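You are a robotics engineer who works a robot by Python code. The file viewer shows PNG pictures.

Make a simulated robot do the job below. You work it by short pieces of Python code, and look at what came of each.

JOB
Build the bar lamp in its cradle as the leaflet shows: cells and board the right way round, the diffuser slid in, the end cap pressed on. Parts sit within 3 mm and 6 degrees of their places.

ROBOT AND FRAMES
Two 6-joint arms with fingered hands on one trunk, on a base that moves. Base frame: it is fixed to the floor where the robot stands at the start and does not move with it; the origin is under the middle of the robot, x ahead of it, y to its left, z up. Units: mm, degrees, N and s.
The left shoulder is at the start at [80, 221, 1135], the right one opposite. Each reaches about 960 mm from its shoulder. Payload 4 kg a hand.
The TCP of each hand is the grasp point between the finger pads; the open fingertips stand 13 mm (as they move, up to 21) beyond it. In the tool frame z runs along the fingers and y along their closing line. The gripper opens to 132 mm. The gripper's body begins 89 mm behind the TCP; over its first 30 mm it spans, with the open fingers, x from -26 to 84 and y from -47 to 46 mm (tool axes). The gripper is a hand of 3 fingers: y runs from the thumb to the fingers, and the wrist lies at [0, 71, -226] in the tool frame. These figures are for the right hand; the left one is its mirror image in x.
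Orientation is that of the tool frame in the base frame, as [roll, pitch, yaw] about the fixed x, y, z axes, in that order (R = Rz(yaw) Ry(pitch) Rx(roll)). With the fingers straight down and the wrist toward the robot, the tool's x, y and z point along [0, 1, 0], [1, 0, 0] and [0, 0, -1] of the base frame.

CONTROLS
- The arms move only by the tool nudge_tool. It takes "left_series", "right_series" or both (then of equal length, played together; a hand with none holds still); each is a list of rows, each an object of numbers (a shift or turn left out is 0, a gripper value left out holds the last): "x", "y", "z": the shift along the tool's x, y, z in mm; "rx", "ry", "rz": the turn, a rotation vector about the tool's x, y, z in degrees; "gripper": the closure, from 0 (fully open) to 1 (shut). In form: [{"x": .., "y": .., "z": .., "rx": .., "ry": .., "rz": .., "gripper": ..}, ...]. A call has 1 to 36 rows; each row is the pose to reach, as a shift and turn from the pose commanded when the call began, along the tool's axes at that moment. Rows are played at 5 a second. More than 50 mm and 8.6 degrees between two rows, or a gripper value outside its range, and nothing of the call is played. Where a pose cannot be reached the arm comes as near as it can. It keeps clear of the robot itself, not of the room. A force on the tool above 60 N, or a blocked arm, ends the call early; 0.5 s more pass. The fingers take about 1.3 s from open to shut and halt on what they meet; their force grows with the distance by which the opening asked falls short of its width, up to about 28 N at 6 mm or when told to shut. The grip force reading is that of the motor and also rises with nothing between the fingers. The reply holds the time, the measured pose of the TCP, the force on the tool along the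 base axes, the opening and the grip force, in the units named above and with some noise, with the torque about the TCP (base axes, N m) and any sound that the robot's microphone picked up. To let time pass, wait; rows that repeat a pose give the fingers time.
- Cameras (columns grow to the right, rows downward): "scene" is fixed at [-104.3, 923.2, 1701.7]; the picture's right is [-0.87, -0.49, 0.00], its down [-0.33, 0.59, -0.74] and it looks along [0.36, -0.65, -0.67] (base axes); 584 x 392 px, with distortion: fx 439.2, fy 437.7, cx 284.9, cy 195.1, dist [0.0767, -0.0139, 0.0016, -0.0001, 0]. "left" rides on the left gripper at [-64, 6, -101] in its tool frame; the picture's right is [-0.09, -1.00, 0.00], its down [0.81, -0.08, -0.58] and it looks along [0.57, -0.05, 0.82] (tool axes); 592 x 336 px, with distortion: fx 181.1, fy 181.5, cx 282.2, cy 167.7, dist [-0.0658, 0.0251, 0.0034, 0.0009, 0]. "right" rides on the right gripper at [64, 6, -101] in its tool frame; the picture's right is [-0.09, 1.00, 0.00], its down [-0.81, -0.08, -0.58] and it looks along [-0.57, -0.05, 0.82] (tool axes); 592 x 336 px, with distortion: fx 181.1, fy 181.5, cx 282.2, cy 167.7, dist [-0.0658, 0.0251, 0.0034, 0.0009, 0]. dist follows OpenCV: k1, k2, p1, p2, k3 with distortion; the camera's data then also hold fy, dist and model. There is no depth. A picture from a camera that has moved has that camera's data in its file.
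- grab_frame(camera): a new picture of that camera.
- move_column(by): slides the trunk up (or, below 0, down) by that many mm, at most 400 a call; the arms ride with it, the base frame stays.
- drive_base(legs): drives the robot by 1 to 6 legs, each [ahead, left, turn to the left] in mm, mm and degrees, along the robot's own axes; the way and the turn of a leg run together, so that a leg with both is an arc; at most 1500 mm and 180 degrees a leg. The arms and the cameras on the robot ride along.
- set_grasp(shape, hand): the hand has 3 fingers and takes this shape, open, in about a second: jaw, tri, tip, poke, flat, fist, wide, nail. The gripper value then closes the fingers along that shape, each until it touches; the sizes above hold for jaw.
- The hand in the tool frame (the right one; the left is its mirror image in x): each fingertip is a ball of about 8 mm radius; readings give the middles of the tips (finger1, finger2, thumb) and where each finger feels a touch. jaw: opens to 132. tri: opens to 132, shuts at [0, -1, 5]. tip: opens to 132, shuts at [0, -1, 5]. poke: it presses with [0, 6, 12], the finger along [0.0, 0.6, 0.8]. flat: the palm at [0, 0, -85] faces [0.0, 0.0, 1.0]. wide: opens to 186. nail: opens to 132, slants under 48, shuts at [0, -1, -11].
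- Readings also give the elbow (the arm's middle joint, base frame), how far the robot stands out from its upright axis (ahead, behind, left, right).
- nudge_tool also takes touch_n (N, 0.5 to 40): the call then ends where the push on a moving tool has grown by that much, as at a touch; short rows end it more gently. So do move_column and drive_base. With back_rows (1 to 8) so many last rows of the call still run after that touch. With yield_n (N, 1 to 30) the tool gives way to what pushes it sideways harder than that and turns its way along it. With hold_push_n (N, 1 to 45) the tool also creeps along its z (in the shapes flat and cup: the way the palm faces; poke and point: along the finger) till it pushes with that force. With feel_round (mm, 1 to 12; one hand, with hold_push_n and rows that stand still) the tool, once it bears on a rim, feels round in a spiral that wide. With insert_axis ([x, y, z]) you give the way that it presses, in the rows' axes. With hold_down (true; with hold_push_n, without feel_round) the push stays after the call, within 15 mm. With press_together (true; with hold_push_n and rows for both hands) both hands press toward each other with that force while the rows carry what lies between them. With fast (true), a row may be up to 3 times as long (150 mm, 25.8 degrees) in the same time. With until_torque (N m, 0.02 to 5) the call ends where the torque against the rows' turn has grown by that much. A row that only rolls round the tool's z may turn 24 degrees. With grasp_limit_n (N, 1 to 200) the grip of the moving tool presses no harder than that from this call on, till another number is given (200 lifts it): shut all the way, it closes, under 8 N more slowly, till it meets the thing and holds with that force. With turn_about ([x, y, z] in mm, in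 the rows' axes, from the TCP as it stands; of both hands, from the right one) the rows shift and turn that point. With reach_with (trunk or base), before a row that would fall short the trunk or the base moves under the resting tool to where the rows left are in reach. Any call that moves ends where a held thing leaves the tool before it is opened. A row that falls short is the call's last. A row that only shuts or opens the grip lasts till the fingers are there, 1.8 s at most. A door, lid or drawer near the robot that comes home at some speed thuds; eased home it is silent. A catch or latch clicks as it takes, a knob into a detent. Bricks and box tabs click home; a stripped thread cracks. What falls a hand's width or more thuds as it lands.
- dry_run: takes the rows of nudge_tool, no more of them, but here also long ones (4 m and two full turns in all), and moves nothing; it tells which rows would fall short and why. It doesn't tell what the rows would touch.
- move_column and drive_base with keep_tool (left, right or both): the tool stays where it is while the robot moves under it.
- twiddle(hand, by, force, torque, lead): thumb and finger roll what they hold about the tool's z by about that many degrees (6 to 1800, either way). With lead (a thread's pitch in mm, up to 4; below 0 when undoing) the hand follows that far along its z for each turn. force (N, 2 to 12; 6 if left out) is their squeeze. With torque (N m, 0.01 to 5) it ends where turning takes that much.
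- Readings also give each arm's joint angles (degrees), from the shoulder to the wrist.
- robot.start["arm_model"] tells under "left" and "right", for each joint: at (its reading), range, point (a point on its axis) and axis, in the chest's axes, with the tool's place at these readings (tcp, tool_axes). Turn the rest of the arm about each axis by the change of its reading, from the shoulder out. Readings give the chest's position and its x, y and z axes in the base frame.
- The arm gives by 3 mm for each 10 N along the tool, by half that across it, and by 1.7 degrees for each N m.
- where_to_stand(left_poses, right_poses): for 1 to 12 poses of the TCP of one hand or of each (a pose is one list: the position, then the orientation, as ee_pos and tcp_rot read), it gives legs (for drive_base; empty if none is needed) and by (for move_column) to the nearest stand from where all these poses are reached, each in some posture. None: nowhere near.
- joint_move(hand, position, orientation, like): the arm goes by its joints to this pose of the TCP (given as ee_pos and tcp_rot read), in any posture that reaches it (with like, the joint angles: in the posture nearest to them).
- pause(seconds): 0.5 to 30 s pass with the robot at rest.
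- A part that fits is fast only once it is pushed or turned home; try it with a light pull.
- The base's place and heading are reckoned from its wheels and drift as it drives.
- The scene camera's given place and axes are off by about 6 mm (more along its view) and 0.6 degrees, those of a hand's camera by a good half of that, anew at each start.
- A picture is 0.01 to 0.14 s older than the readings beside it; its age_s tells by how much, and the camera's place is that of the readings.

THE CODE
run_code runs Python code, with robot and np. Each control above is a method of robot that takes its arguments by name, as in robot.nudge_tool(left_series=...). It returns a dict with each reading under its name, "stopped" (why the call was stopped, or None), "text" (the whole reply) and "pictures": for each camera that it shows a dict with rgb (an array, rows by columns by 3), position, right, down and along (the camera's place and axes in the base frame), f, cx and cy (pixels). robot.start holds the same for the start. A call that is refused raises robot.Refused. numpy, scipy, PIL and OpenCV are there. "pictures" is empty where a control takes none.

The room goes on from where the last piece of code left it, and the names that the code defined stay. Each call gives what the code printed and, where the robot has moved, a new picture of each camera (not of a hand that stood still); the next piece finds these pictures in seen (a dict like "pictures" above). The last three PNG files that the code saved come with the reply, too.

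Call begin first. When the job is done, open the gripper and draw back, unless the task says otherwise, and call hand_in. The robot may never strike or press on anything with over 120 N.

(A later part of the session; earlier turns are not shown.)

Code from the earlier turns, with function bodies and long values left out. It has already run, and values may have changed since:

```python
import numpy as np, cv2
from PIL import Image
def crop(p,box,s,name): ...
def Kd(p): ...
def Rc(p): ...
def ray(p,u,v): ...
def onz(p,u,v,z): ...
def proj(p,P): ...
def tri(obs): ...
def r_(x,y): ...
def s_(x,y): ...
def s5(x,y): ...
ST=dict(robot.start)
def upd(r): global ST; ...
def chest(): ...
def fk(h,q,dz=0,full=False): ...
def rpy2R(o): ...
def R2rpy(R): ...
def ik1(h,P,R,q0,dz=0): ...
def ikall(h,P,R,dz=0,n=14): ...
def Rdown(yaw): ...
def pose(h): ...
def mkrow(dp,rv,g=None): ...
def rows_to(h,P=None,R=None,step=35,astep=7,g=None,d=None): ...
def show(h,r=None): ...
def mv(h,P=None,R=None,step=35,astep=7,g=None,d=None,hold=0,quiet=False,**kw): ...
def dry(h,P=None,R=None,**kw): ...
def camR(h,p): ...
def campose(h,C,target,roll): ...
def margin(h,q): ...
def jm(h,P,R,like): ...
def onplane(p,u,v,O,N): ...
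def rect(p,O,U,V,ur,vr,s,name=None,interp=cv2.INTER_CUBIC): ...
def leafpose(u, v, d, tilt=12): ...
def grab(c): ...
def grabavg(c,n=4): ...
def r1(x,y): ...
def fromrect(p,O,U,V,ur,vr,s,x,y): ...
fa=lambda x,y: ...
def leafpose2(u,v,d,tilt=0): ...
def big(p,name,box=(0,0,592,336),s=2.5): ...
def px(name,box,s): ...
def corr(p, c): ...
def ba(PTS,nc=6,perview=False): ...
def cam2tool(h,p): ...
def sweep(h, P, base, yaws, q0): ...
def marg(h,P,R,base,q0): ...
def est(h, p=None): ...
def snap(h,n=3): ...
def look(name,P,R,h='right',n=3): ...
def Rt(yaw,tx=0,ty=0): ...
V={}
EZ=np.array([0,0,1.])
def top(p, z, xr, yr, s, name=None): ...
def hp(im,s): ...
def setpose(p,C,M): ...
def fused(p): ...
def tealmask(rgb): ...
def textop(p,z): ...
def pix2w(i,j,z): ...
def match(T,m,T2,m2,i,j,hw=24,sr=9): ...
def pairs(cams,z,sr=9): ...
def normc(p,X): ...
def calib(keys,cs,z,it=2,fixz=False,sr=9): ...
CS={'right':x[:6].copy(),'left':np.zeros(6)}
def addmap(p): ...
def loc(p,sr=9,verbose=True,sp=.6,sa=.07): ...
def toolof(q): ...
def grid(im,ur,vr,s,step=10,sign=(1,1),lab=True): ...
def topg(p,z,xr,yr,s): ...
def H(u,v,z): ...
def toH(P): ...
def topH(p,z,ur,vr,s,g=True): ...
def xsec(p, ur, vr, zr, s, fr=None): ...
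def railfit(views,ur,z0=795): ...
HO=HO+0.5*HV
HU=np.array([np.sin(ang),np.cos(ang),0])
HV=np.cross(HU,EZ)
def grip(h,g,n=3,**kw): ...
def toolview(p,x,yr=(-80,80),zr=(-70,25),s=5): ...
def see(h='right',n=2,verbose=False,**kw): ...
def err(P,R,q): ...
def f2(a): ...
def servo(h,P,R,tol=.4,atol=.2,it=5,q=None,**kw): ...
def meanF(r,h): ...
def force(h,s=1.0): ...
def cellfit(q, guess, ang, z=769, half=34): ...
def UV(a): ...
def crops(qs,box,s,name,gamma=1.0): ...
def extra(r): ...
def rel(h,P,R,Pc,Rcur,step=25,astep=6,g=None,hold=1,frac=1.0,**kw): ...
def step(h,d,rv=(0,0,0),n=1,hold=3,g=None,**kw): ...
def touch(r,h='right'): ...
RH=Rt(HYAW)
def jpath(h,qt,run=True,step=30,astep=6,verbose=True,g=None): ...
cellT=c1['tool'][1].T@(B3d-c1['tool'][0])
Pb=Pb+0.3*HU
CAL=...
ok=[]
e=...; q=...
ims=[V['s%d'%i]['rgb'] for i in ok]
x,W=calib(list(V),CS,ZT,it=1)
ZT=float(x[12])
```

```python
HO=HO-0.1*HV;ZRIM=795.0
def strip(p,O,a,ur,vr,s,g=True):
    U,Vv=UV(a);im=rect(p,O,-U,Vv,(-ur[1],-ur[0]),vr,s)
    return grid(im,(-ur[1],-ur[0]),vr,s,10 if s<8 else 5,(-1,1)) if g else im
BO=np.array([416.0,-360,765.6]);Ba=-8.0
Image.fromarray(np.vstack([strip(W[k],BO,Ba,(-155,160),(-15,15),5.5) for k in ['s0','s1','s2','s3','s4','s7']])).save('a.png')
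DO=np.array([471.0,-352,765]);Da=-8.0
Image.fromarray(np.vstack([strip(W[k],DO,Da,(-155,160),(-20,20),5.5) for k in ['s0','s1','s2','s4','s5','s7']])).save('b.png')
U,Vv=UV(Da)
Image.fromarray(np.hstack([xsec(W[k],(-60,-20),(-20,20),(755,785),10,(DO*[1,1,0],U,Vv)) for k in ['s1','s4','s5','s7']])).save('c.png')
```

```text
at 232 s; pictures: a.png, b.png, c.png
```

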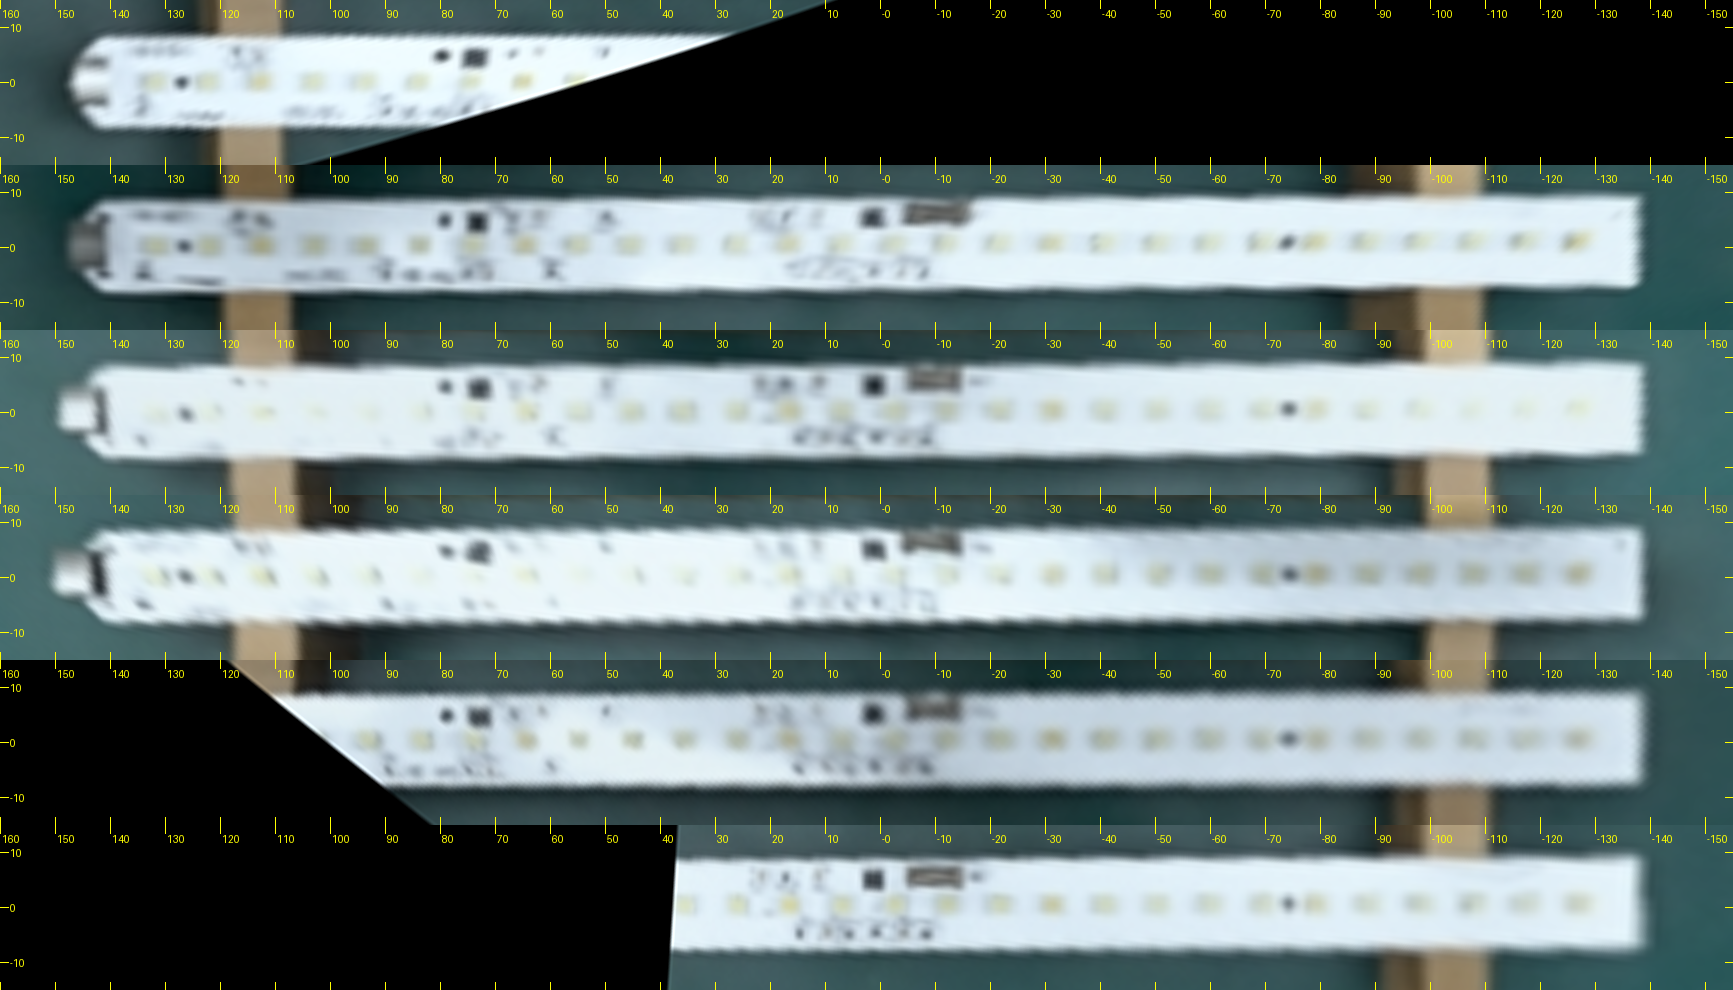

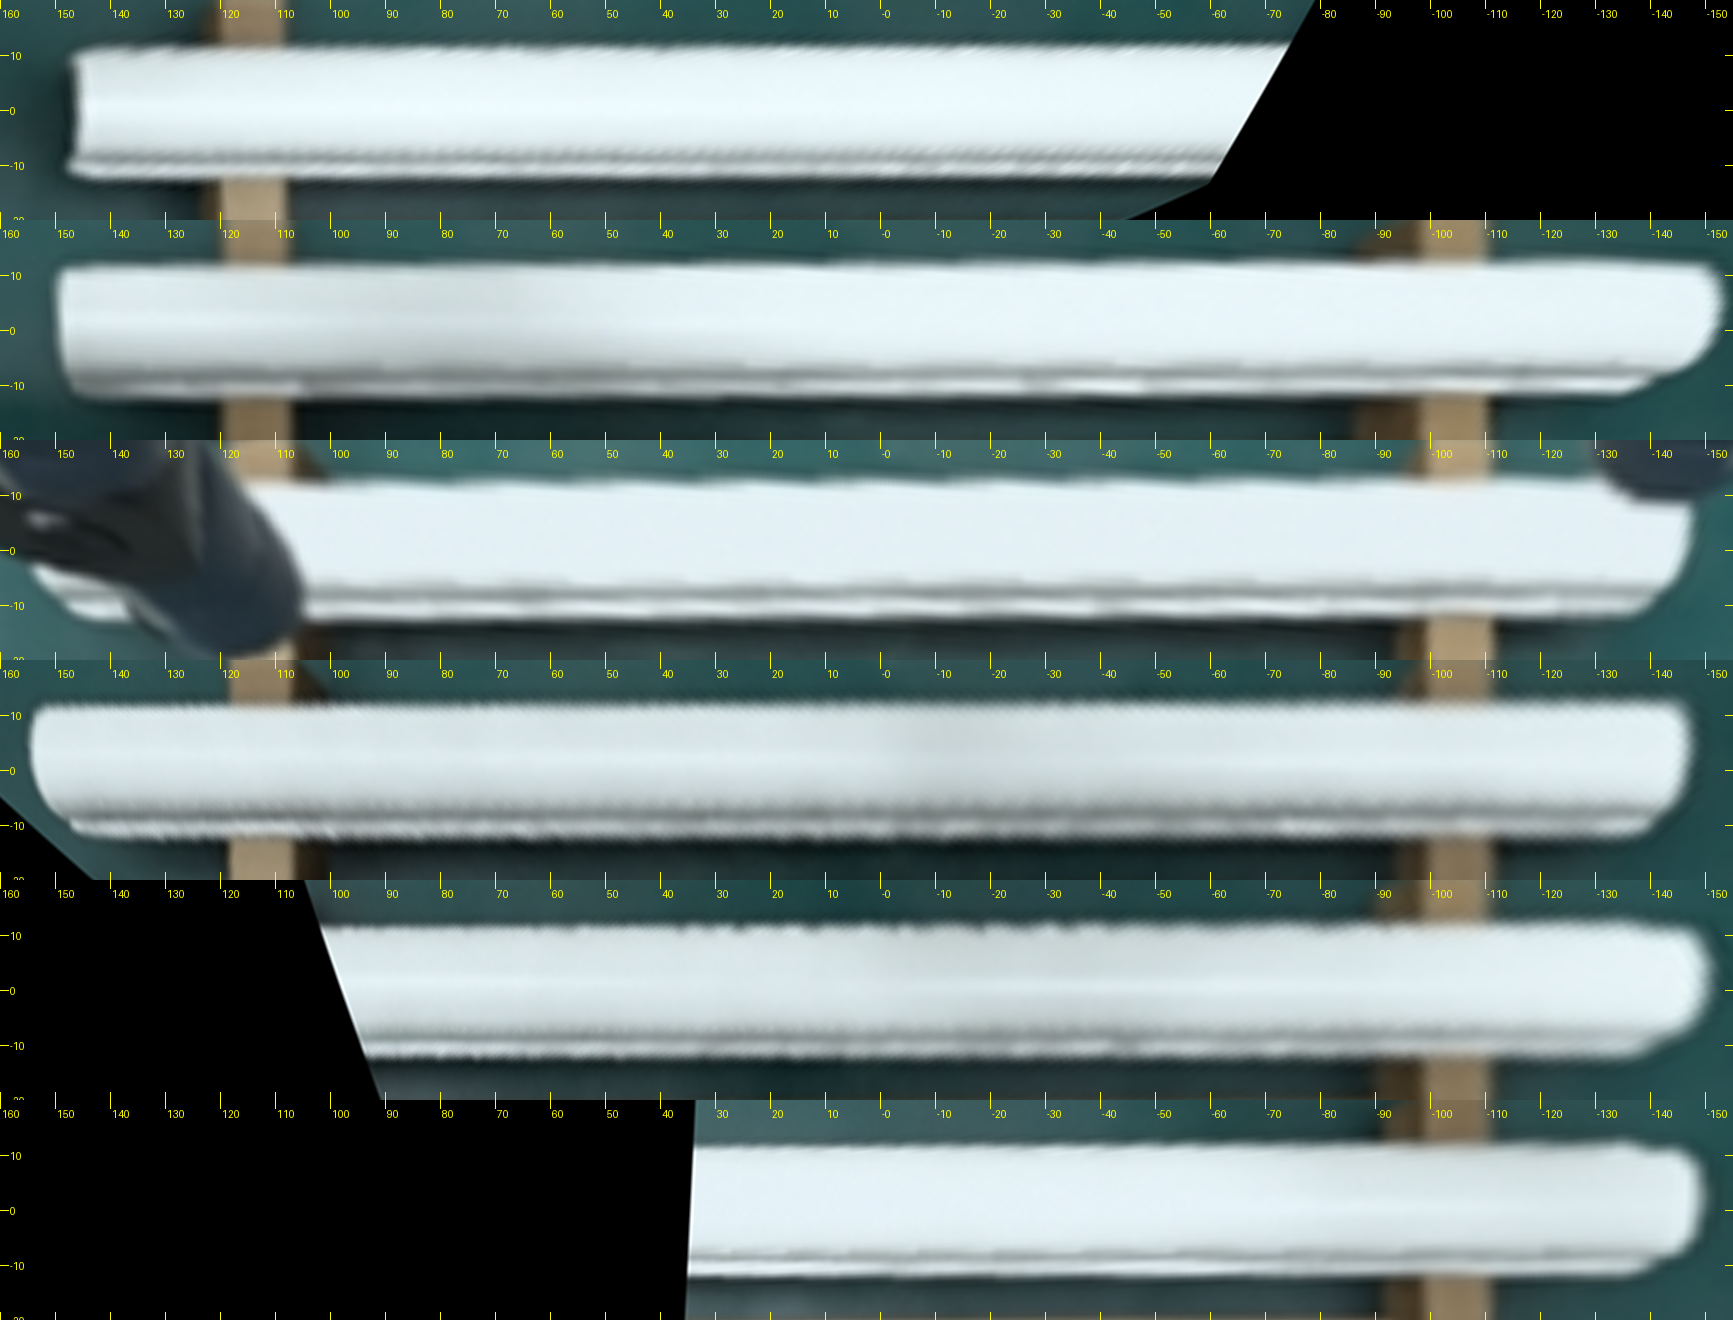

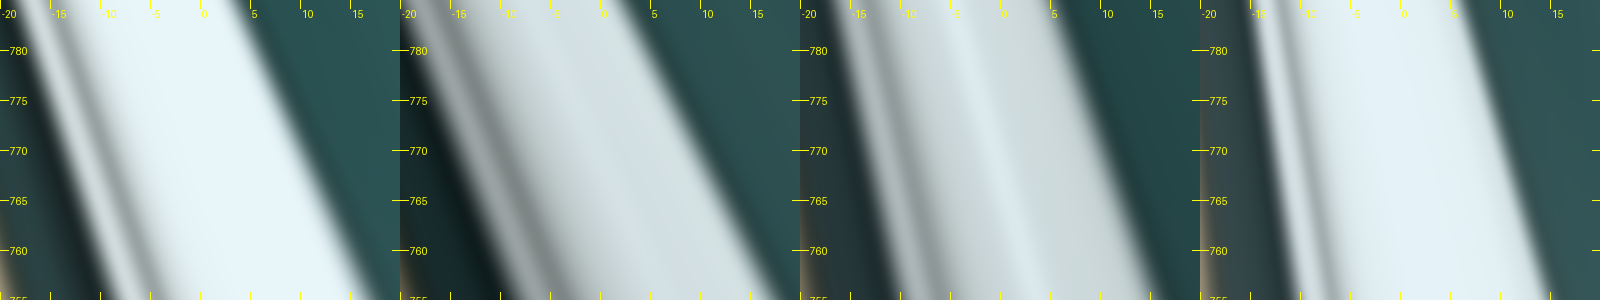

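```python
U,Vv=UV(Ba);BO=BO+0.4*Vv;Ba=-8.1;U,Vv=UV(Ba)
c,_=chest();print(c)
PBd=BO+5*U;PBd[2]=771.2;RBd=Rt(-270-Ba,-2)
print(PBd,[(z,marg('right',PBd,RBd,(c[0],c[1],z),[25,25,0,50,-20,-105,-35])[0]) for z in range(1440,1560,10)])
print([(z,marg('right',PBd+[0,0,z],RBd,c,[25,25,0,50,-20,-105,-35])[0]) for z in range(0,80,10)])
```

```text
[  -7.4   58.3 1509.9]
[ 415.7 -355.   771.2] [(1440, 0), (1450, 2), (1460, 3), (1470, 5), (1480, 7), (1490, 9), (1500, 11), (1510, 14), (1520, 16), (1530, 18), (1540, 21), (1550, 25)]
[(0, 14), (10, 11), (20, 9), (30, 7), (40, 5), (50, 3), (60, 2), (70, 0)]
at 232 s; pictures: none, as the robot has not moved
```

```python
upd(robot.move_column(by=25))
grip('right',0.76)
mv('right',PBd+[0,0,50],RBd,quiet=True,step=20)
q1=servo('right',PBd+[0,0,16],RBd,tol=.8,atol=.3,step=10)
addmap(q1)
def edges(p,O,a,us,half=14,w=8):
    # centre and width of a bright strip at stations us
    out=[]
    for u in us:
        im=strip(p,O,a,(u-w,u+w),(-half,half),10,False).astype(float)
        g=im[...,0].mean(1)[::-1];v=np.linspace(-half+.1,half,len(g))
        d=np.gradient(cv2.GaussianBlur(g[None],(0,0),3)[0])
        lo=v[v<0][d[v<0].argmax()];hi=v[v>0][d[v>0].argmin()]
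        out.append((u,round((lo+hi)/2,2),round(hi-lo,2)))
    return [tuple(float(a) for a in o) for o in out]
print(edges(q1,BO,Ba,[70,50,30,-60,-90,-125]))
Image.fromarray(strip(q1,BO,Ba,(-155,100),(-40,40),6)).save('a.png')
```

```text
0.76 open 33.0 force 0.1 [[11.6, 23.6, 5.1], [-11.3, 23.7, 4.5], [0.1, -25.3, 3.7]]  ['left_mean force: [0.0, 0.04, 0.11]', 'right_mean force: [-0.01, -0.08, 0.02]', "right joints allow a turn about the tool's z of: [220.0, -130.0]"]
  err [1.33, -1.04, -35.39] [0.42, 0.09, -0.03] F [-0.2, -0.4, 0.4]
  err [-0.03, 1.16, 0.23] [-0.11, -0.22, 0.04] F [0.0, -1.0, -0.4]
  err [-0.38, 0.06, 1.0] [-0.01, -0.25, -0.09] F [-0.6, 0.5, 0.4]
  err [0.17, -0.15, -0.0] [0.06, 0.41, -0.03] F [-0.5, -0.1, 0.2]
  err [0.08, 0.56, 0.04] [-0.4, 0.2, -0.03] F [-0.1, -0.4, 0.8]
  end [0.11, 0.22, -0.52] [0.26, -0.12, -0.05] F [0.2, 0.1, 1.0]
[(70.0, 0.05, 16.3), (50.0, 0.1, 16.2), (30.0, 0.15, 16.3), (-60.0, 0.05, 16.7), (-90.0, 0.05, 16.9), (-125.0, 0.05, 16.9)]
at 241 s; pictures: scene, right, left, a.png
```

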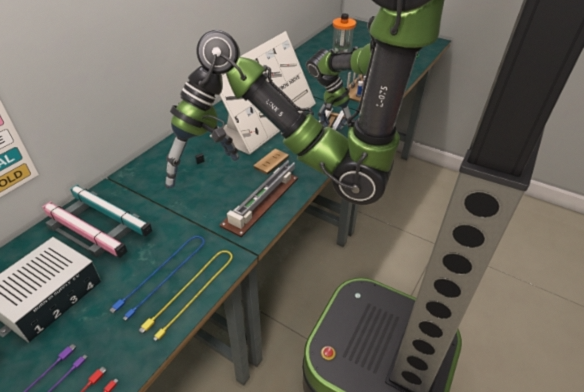

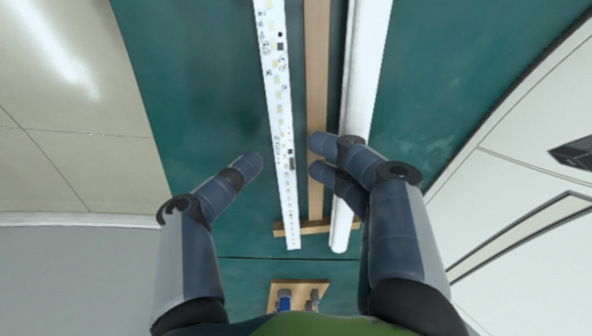

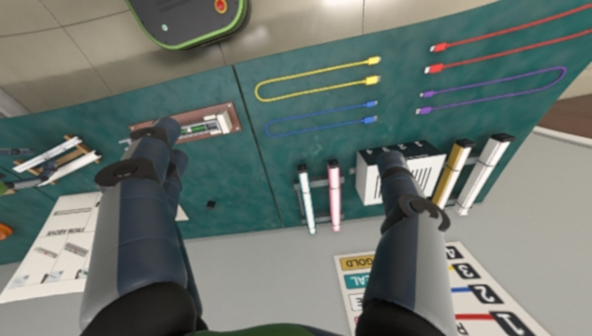

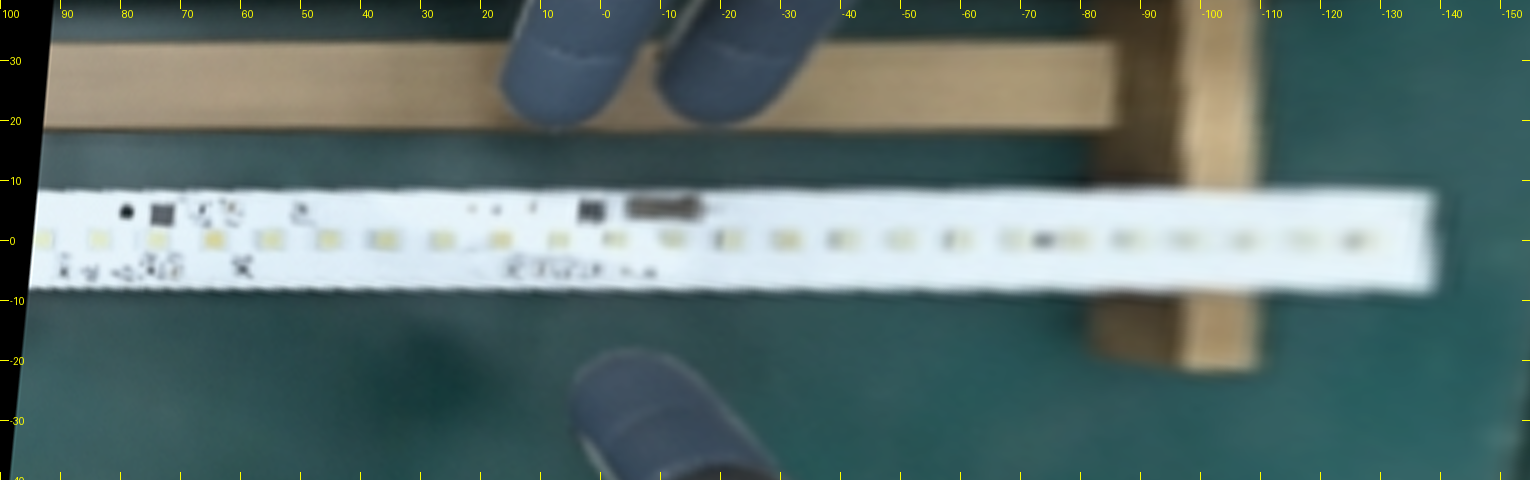

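```python
grip('right',0.835)
PBd[2]=770.8
q=servo('right',PBd,RBd,tol=.6,atol=.35,step=2,it=4)
print(force('right'))
c0_=q
r=grip('right',1.0,n=6,grasp_limit_n=7.5)
c1=see();print(f2(c1['tool'][0]),force('right'))
print(edges(c1,BO,Ba,[70,50,30,-60,-90,-125]))
crops([c0_,c1],(220,90,350,220),6,'a.png')
```

```text
0.835 open 20.1 force 0.1 [[12.3, 18.6, 6.1], [-12.1, 18.6, 5.5], [-0.4, -19.5, 3.2]]  ['left_mean force: [-0.12, -0.05, -0.05]', 'right_mean force: [-0.1, 0.16, -0.24]', "right joints allow a turn about the tool's z of: [210.0, -130.0]"]
  err [0.25, 0.07, -16.95] [0.24, -0.11, -0.03] F [0.0, -0.1, 0.3]
  err [0.25, 0.62, 0.4] [0.23, -0.05, 0.01] F [0.2, 1.1, -0.2]
  err [0.57, -0.9, 0.18] [-0.44, 0.1, 0.45] F [-0.1, 0.0, -0.5]
  err [0.13, 0.89, 0.05] [0.15, -0.17, -0.07] F [-0.3, -0.3, 0.0]
  end [-0.56, 0.7, -1.36] [0.26, -0.19, -0.07] F [-0.1, 0.1, -0.3]
[ 0.2 -0.2  0.1]
1.0 open 11.5 force 7.8 [[11.8, 14.1, 4.9], [-10.9, 13.7, 5.0], [-0.2, -13.9, 4.7]]  ['left_mean force: [-0.11, 0.21, -0.2]', 'right_mean force: [0.24, 0.07, 0.57]', 'right_touch: [[12.1, 7.9, 6.7], [-11.5, 7.5, 7.5], [-0.1, -8.6, 6.4]]', "right joints allow a turn about the tool's z of: [210.0, -130.0]"]
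[416.08, -355.65, 772.15] [0.1 0.1 0.8]
[(70.0, 1.05, 16.3), (50.0, 0.95, 16.3), (30.0, 0.85, 16.3), (-60.0, 0.45, 16.7), (-90.0, 0.25, 16.7), (-125.0, 0.05, 16.7)]
at 249 s; pictures: scene, right, a.png
```

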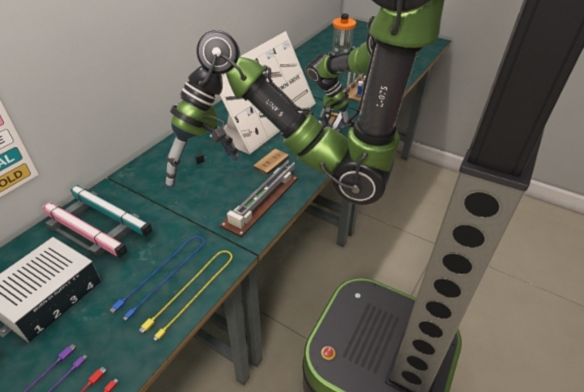

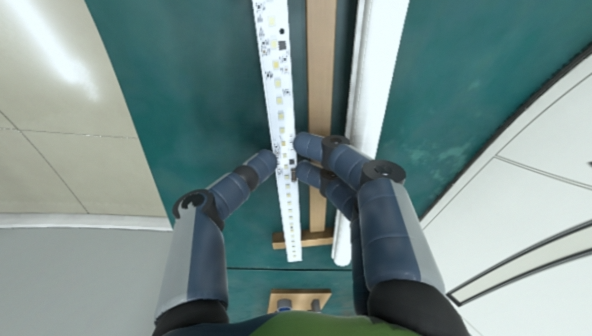

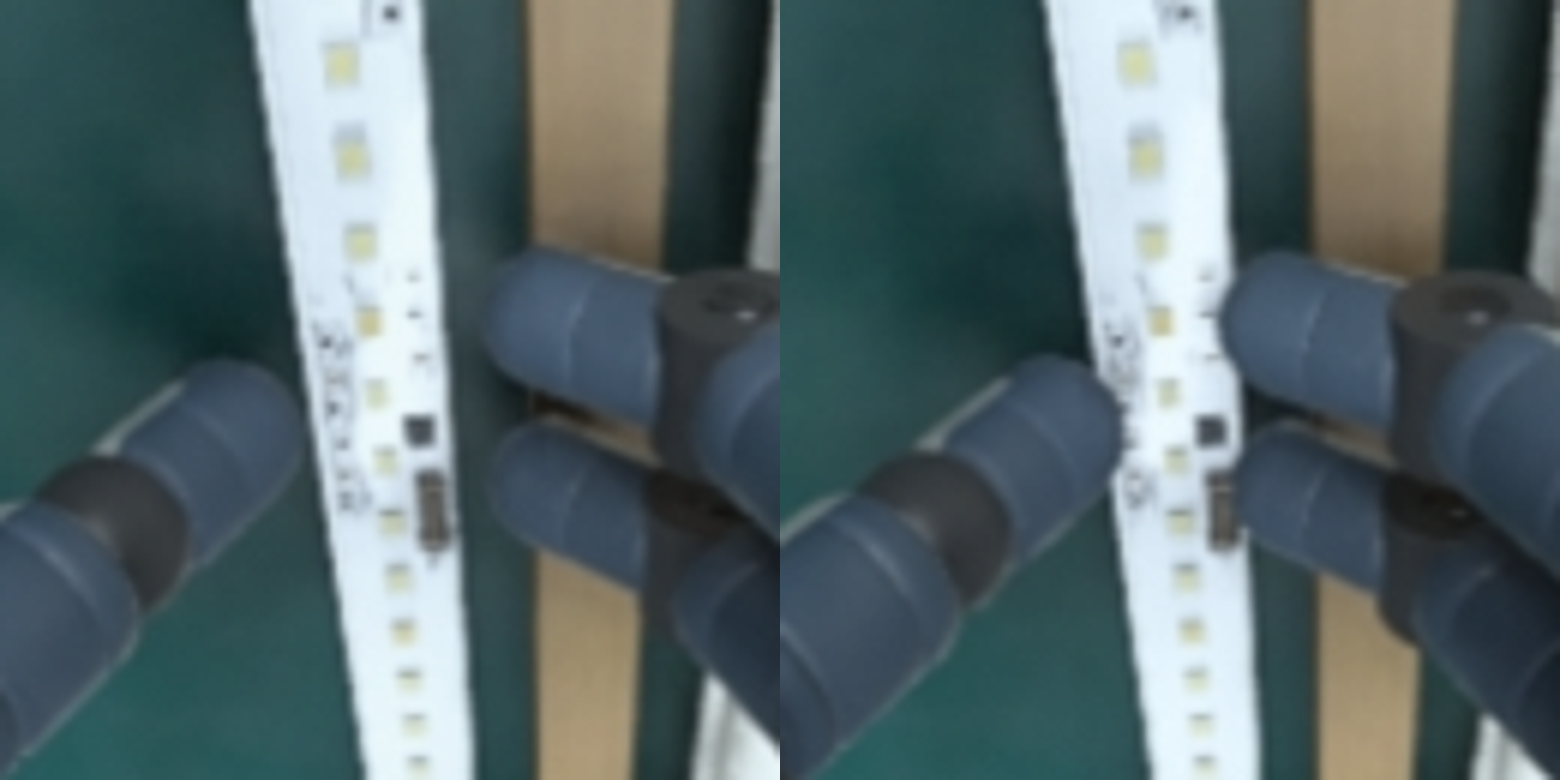

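```python
U,Vv=UV(Ba)
Bg_O=BO+0.72*Vv;Bg_a=Ba+np.degrees(0.0051)
Ug,Vg=UV(Bg_a);Pt,Rt_=c1['tool']
BT=(Rt_.T@(Bg_O-Pt),Rt_.T@np.array([Ug,Vg,EZ]).T)   # board top frame in tool: origin, axes (U->usb, V, up)
print(f2(BT[0]),np.round(BT[1],4).tolist())
def heldstrip(q,T,ur,vr,s,g=True):
    P,R=q['tool'];O=P+R@T[0];A=R@T[1]
    im=rect(q,O,-A[:,0],A[:,1],(-ur[1],-ur[0]),vr,s)
    return grid(im,(-ur[1],-ur[0]),vr,s,10 if s<8 else 5,(-1,1)) if g else im
step('right',[0,0,12],n=6);c2=see();print(force('right'));show('right')
Image.fromarray(np.vstack([heldstrip(q,BT,(-150,100),(-15,15),7) for q in (c1,c2)])).save('a.png')
```

```text
[-4.28, 0.21, 6.57] [[1.0, -0.0069, -0.0032], [0.007, 0.9995, 0.0311], [-0.003, 0.0311, -0.9995]]
[ 0.2  0.1 -0.1]
right pos [416.5, -354.3, 782.9] rot [178.1, 0.1, 98.1] F [-0.1, -0.7, 0.8] T [-0.01, -0.02, -0.02] open 10.0 grip 7.4 q [24.0, 18.2, 0.0, 47.1, -19.5, -98.3, -29.2]
at 252 s; pictures: scene, right, a.png
```

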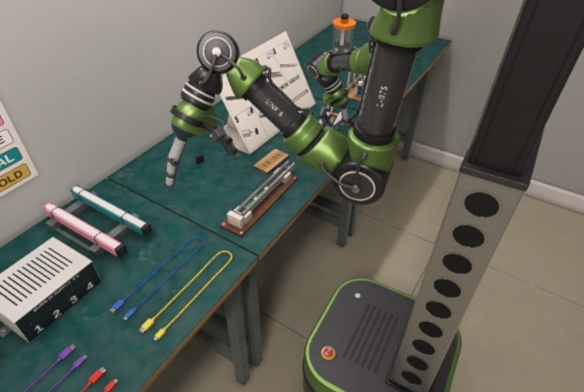

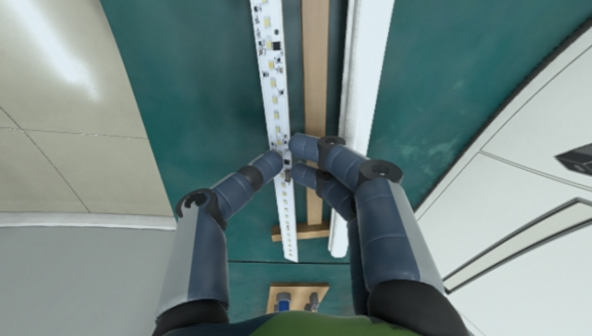

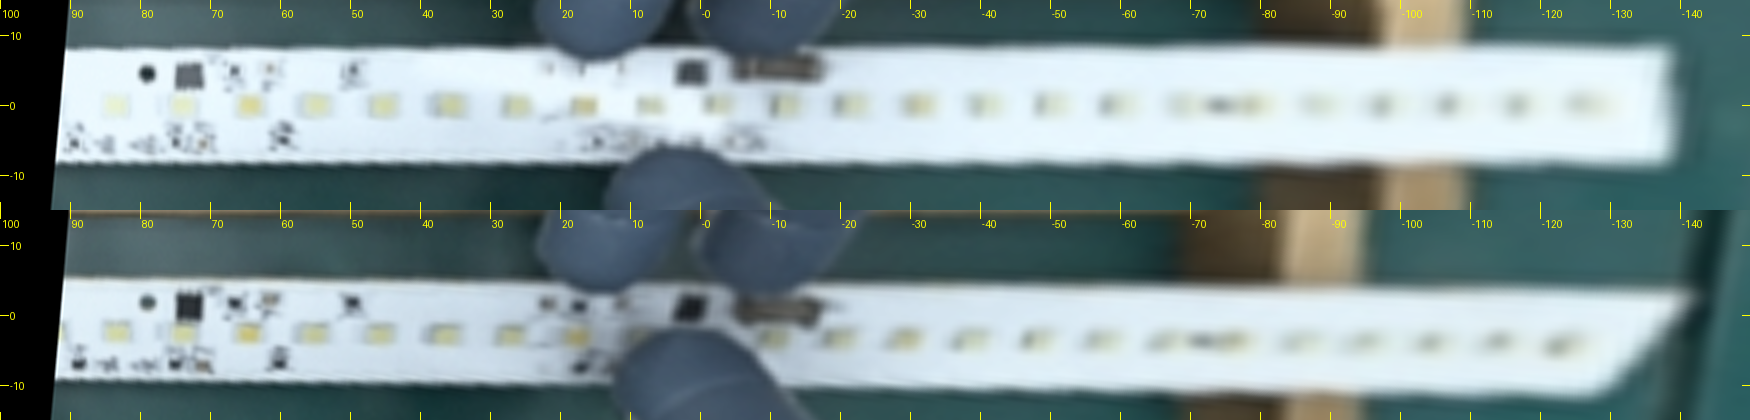

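```python
r=step('right',[0,0,-7.5],n=5,hold=1,touch_n=1.8);print(touch(r),ST['right_opening'],ST['right_fingertips'],ST['right_ee_pos'],ST['right_ft_force'])
c3=see(n=1);print(f2(c3['tool'][0]))
Image.fromarray(np.vstack([heldstrip(q,BT,(-150,100),(-15,15),7) for q in (c2,c3)])).save('a.png')
```

```text
! ["stopped in row 6 (right hand): the force on the tool changed by as much as was asked; the commanded pose now lies on the row's line, as far along as the tool got"]
['right_touch: [[11.4, 3.6, 6.0], [-10.3, 3.7, 6.7], [-2.4, -9.9, 11.7]]'] 10.2 [[12.3, 10.5, 3.8], [-12.1, 10.0, 5.6], [0.1, -9.4, 2.0]] [416.3, -353.7, 777.1] [0.2, 0.4, 0.0]
[416.54, -354.21, 776.98]
at 254 s; pictures: scene, right, a.png
```

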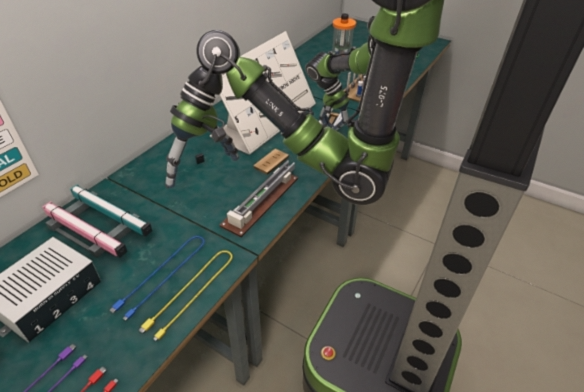

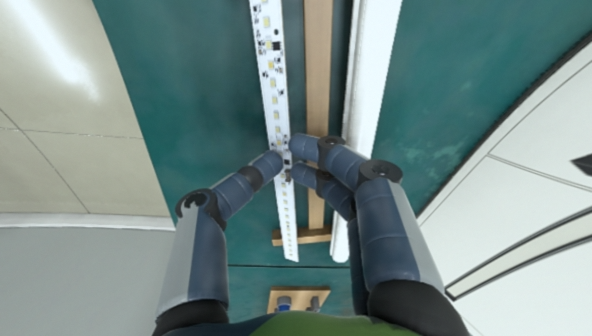

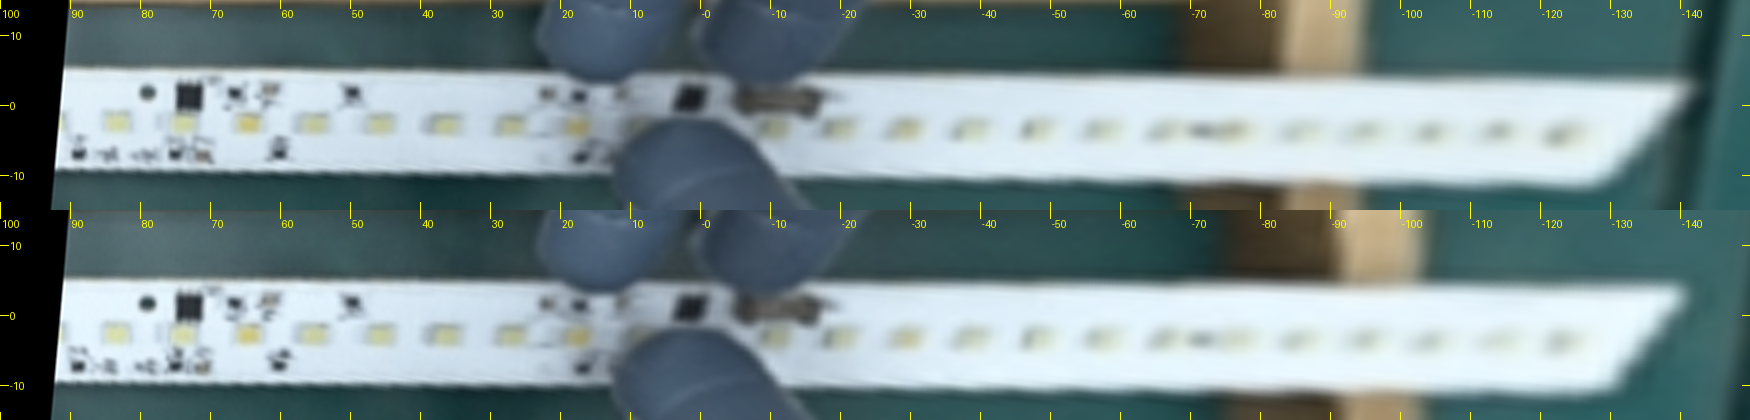

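```python
r=upd(robot.nudge_tool(right_series=[{'gripper':g} for g in (0.91,0.89,0.87,0.85,0.83,0.81,0.8,0.8,0.8)]));print(extra(r),touch(r),ST['right_opening'])
q=see();print(f2(q['tool'][0]))
print(edges(q,BO,Ba,[70,50,30,-60,-90,-125]))
Image.fromarray(strip(q,BO,Ba,(-155,100),(-30,30),6)).save('a.png')
```

```text
[] [] 26.3
[416.24, -354.02, 777.28]
[(70.0, -0.35, 16.3), (50.0, -0.55, 16.3), (30.0, -0.75, 16.3), (-60.0, -1.8, 16.6), (-90.0, -2.2, 16.8), (-125.0, -2.65, 16.7)]
at 256 s; pictures: scene, right, a.png
```

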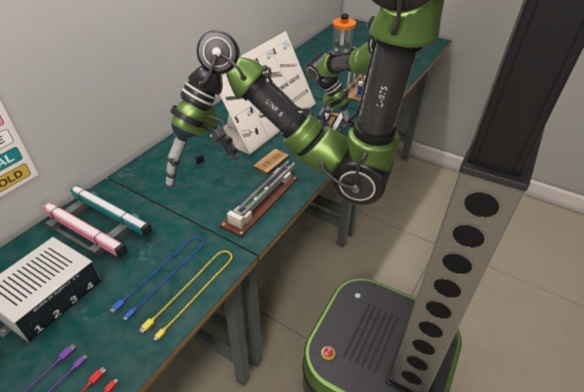

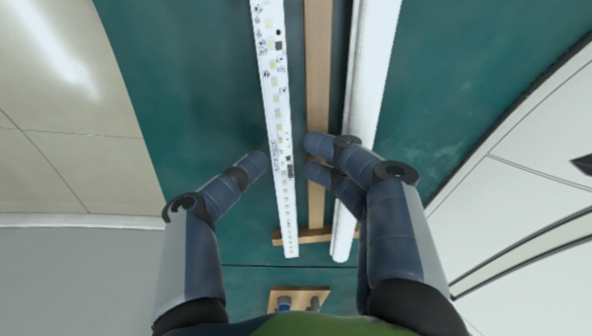

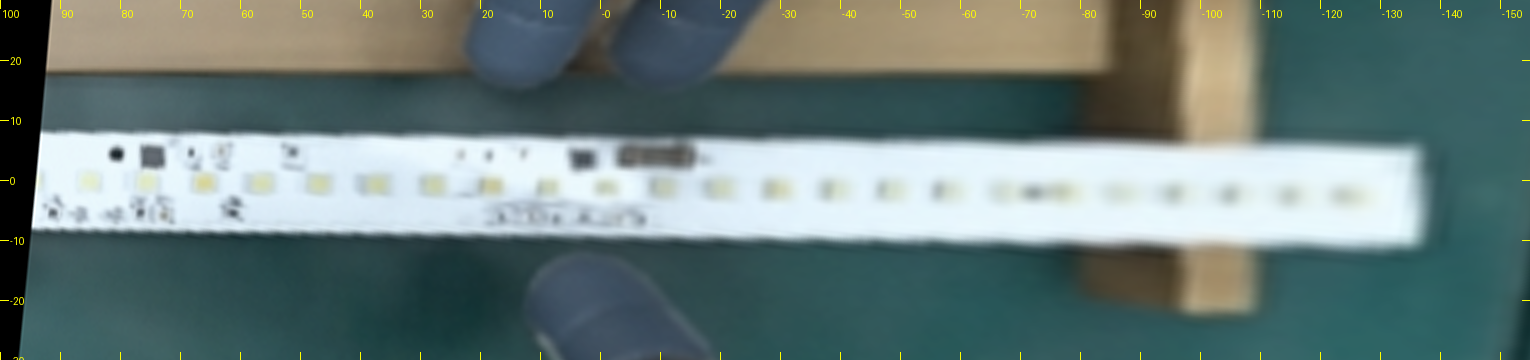

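```python
U,Vv=UV(Ba);BO=BO-1.15*Vv+1.7*U;Ba=Ba+0.68
step('right',[0,0,35],n=3)
upd(robot.set_grasp(shape='nail',hand='right'));grip('right',0.8,n=5)
RN=Rt(-270-Ba)
print(ik1('right',np.array([368,-360,752.]),RN,ST['right_joint angles']))
mv('right',[368,-360,800],RN,quiet=True)
q=servo('right',[368,-360,762],RN,tol=1,atol=.5,step=10)
r=rel('right',[368,-360,745],q['tool'][1],*q['tool'],step=0.8,touch_n=2.5)
for i in range(3):
    r=upd(robot.pause(seconds=.8));q=see();print(f2(q['tool'][0]),meanF(r,'right'),touch(r),ST['right_fingertips'])
    if meanF(r,'right')[2]>2.5: break
    step('right',[0,0,-.7])
Image.fromarray(np.hstack([toolview(q,0,(-50,50),(-50,20),8),toolview(q,12,(-50,50),(-50,20),8)])).save('a.png')
step('right',[0,0,12],n=2);
```

```text
0.8 open 26.9 force 0.1 [[12.0, 21.5, -11.2], [-12.0, 21.2, -11.6], [0.6, -22.3, -11.4]]  ['left_mean force: [-0.15, 0.0, -0.03]', 'right_mean force: [0.15, 0.02, -0.04]', "right joints allow a turn about the tool's z of: [210.0, -130.0]"]
(array([ 27.2,  15.7,   0. ,  44. , -21.5, -94. , -29.5]), np.float64(3.5201822606296403e-13))
  err [-0.33, 1.28, -40.93] [0.01, -0.01, -0.08] F [0.4, 0.6, -0.5]
loc: few 4
  err [-0.54, -1.11, 1.2] [0.02, -0.03, -0.07] F [0.1, 0.5, 0.0]
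  err [0.41, -0.98, 0.51] [0.01, -0.1, -0.09] F [-0.9, -0.5, -0.5]
  ! ["stopped in row 11 (right hand): the force on the tool changed by as much as was asked; the commanded pose now lies on the row's line, as far along as the tool got"]
loc: few 2
[368.02, -360.27, 757.48] [-0.1 -0.   0.6] ['right_touch: [-, [-12.3, 39.7, -9.4], -]'] [[12.0, 21.5, -11.2], [-12.0, 21.2, -11.6], [0.6, -22.3, -11.4]]
loc: few 2
[369.1, -360.83, 755.7] [-0.2  0.4  3.4] ['right_touch: [[12.3, 40.3, -8.7], [-11.7, 39.4, -9.3], -]'] [[12.0, 21.5, -11.2], [-12.0, 21.2, -11.6], [0.6, -22.3, -11.4]]
at 271 s; pictures: scene, right, a.png
```

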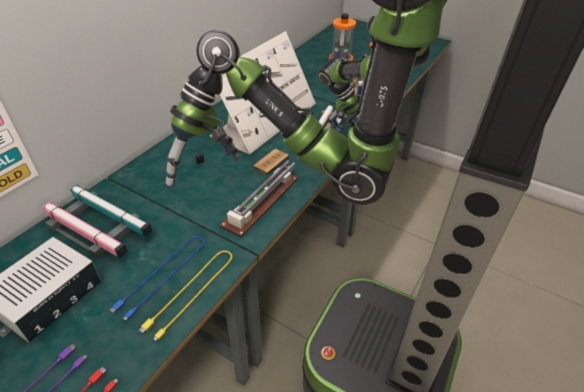

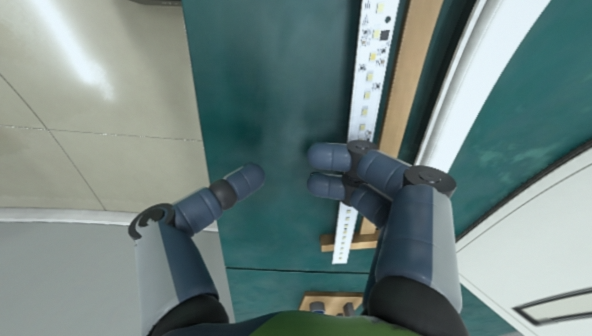

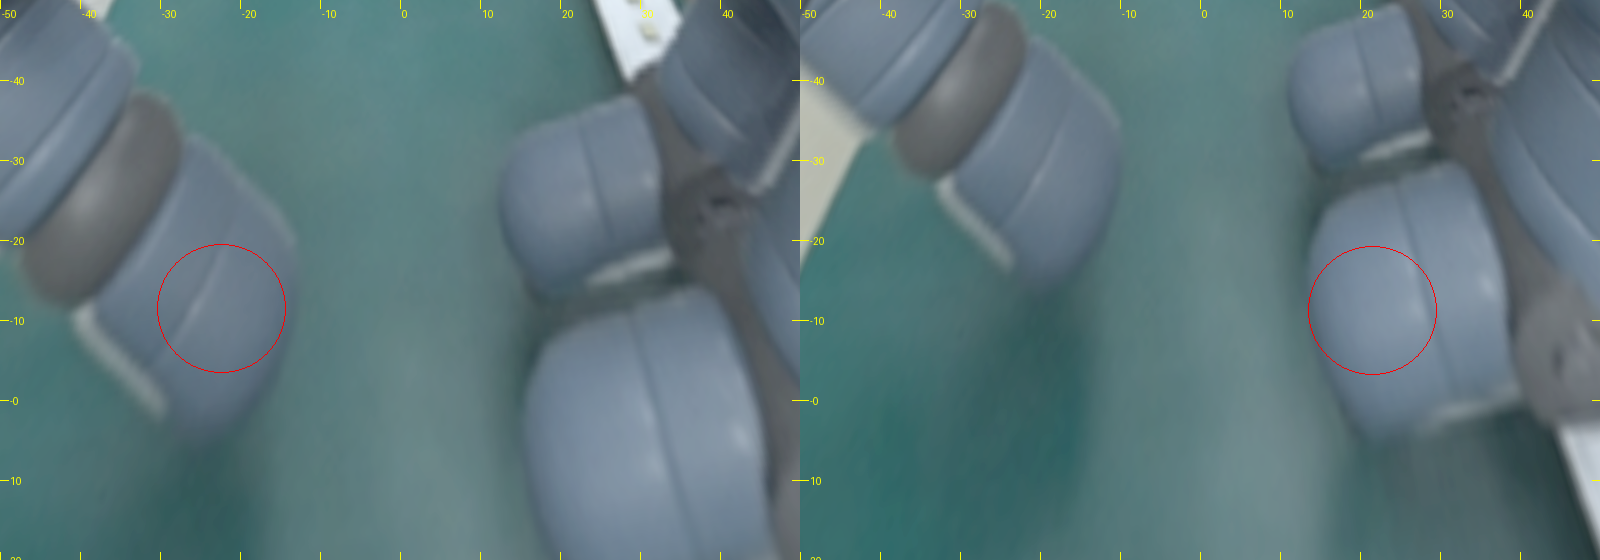

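```python
mv('right',[342,-360,766],RN,quiet=True);q=see()
r=rel('right',[342,-360,742],q['tool'][1],*q['tool'],step=0.8,touch_n=2.5)
for i in range(4):
    r=upd(robot.pause(seconds=.8));q=see();print(f2(q['tool'][0]),ST['right_ee_pos'],meanF(r,'right'),touch(r),ST['right_fingertips'])
    if meanF(r,'right')[2]>3.5: break
    step('right',[0,0,-.7])
step('right',[0,0,45],n=3);
mv('right',[414,-355,805],RN,quiet=True);q=see(verbose=True)
print(edges(q,BO,Ba,[70,50,30,-90,-125]))
```

```text
! ["stopped in row 26 (right hand): the force on the tool changed by as much as was asked; the commanded pose now lies on the row's line, as far along as the tool got"]
loc: few 1
[343.62, -361.29, 748.52] [343.8, -361.0, 749.0] [-0.1  0.1  0.2] [] [[12.0, 21.5, -11.2], [-11.7, 21.2, -9.7], [0.6, -22.3, -11.4]]
loc: few 2
[344.92, -362.03, 749.15] [345.7, -361.9, 749.2] [-0.8  0.1  2. ] ['right_touch: [-, -, [0.5, -21.2, -2.2]]'] [[12.0, 21.5, -11.2], [-11.7, 21.2, -9.7], [0.6, -22.3, -11.4]]
loc: few 2
[344.74, -362.04, 749.46] [345.5, -361.9, 749.5] [-0.2  0.3  2.3] ['right_touch: [-, -, [-0.5, -20.7, -0.6]]'] [[12.0, 21.5, -11.2], [-11.7, 21.2, -9.7], [0.6, -22.3, -11.4]]
loc: few 1
[344.73, -362.07, 749.18] [345.5, -361.9, 749.2] [0.2 0.  4.3] ['right_touch: [-, -, [-0.1, -21.5, -0.6]]'] [[12.0, 21.5, -11.2], [-11.7, 21.2, -9.7], [0.6, -22.3, -11.4]]
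loc n 48 med 0.08 dpos [-0.35, -0.17, -0.88] drot [-0.0, -0.04, 0.01]
[(70.0, 1.55, 16.3), (50.0, 1.55, 16.3), (30.0, 1.65, 16.5), (-90.0, 1.8, 16.8), (-125.0, 1.8, 17.0)]
at 285 s; pictures: scene, right
```

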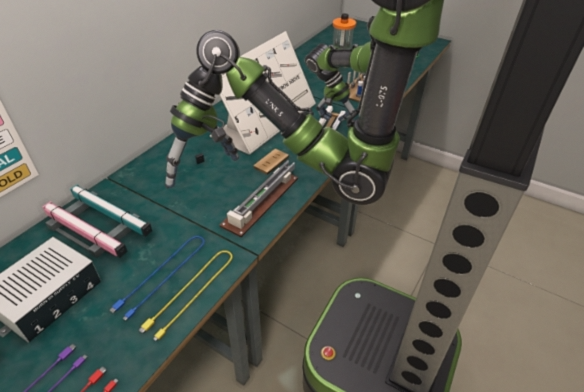

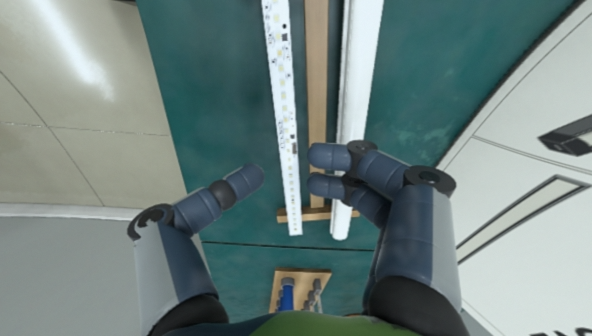

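```python
U,Vv=UV(Ba);BO=BO+1.65*Vv;Ba=Ba-0.08;U,Vv=UV(Ba);RN=Rt(-270-Ba)
grip('right',0.85)
PN=BO+5*U+0.7*Vv;PN[2]=761.3
q=servo('right',PN+[0,0,14],RN,tol=.8,atol=.35,step=10,it=3)
q=servo('right',PN,RN,tol=.55,atol=.35,step=2,q=q,it=6)
r=upd(robot.pause(seconds=.8));print(meanF(r,'right'),touch(r));c0_=q
print(edges(q,BO,Ba,[70,50,30,-90,-125]))
crops([q],(200,90,380,240),6,'a.png')
```

```text
0.85 open 19.5 force 0.0 [[12.1, 18.7, -10.3], [-11.8, 18.0, -10.8], [-0.1, -19.6, -12.2]]  ['left_mean force: [0.03, -0.31, -0.04]', 'right_mean force: [0.04, -0.11, -0.14]', "right joints allow a turn about the tool's z of: [210.0, -140.0]"]
  err [2.5, 5.52, -29.57] [0.06, -0.06, 0.05] F [0.0, 0.1, 0.9]
  err [0.67, -1.13, 0.22] [0.02, 0.0, 0.02] F [0.5, 0.1, -0.4]
  err [0.42, 0.32, 0.29] [-0.02, 0.04, -0.05] F [0.3, 0.2, -0.3]
  err [0.42, 0.32, -13.71] [-0.02, 0.04, -0.05] F [0.3, 0.2, -0.3]
  err [-1.4, 0.23, 0.47] [0.08, -0.0, 0.01] F [-0.8, -0.3, 0.1]
  err [0.37, -0.13, -0.68] [0.01, -0.02, -0.01] F [0.0, -0.1, 0.4]
  err [0.73, -0.21, 0.46] [0.02, -0.09, 0.05] F [0.9, -0.7, 0.2]
  err [0.58, 0.05, 0.47] [0.03, -0.08, 0.04] F [0.7, -0.3, 0.0]
  err [-1.52, 1.05, -0.48] [-0.01, 0.01, -0.02] F [0.4, 0.2, 0.3]
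  end [1.11, -0.46, 0.68] [-0.02, -0.04, 0.03] F [0.5, 0.2, -0.9]
[-0.1  0.2 -0.1] []
[(70.0, -0.3, 16.2), (50.0, -0.3, 16.2), (30.0, -0.35, 16.3), (-90.0, -0.4, 16.8), (-125.0, -0.4, 16.8)]
at 294 s; pictures: scene, right, a.png
```

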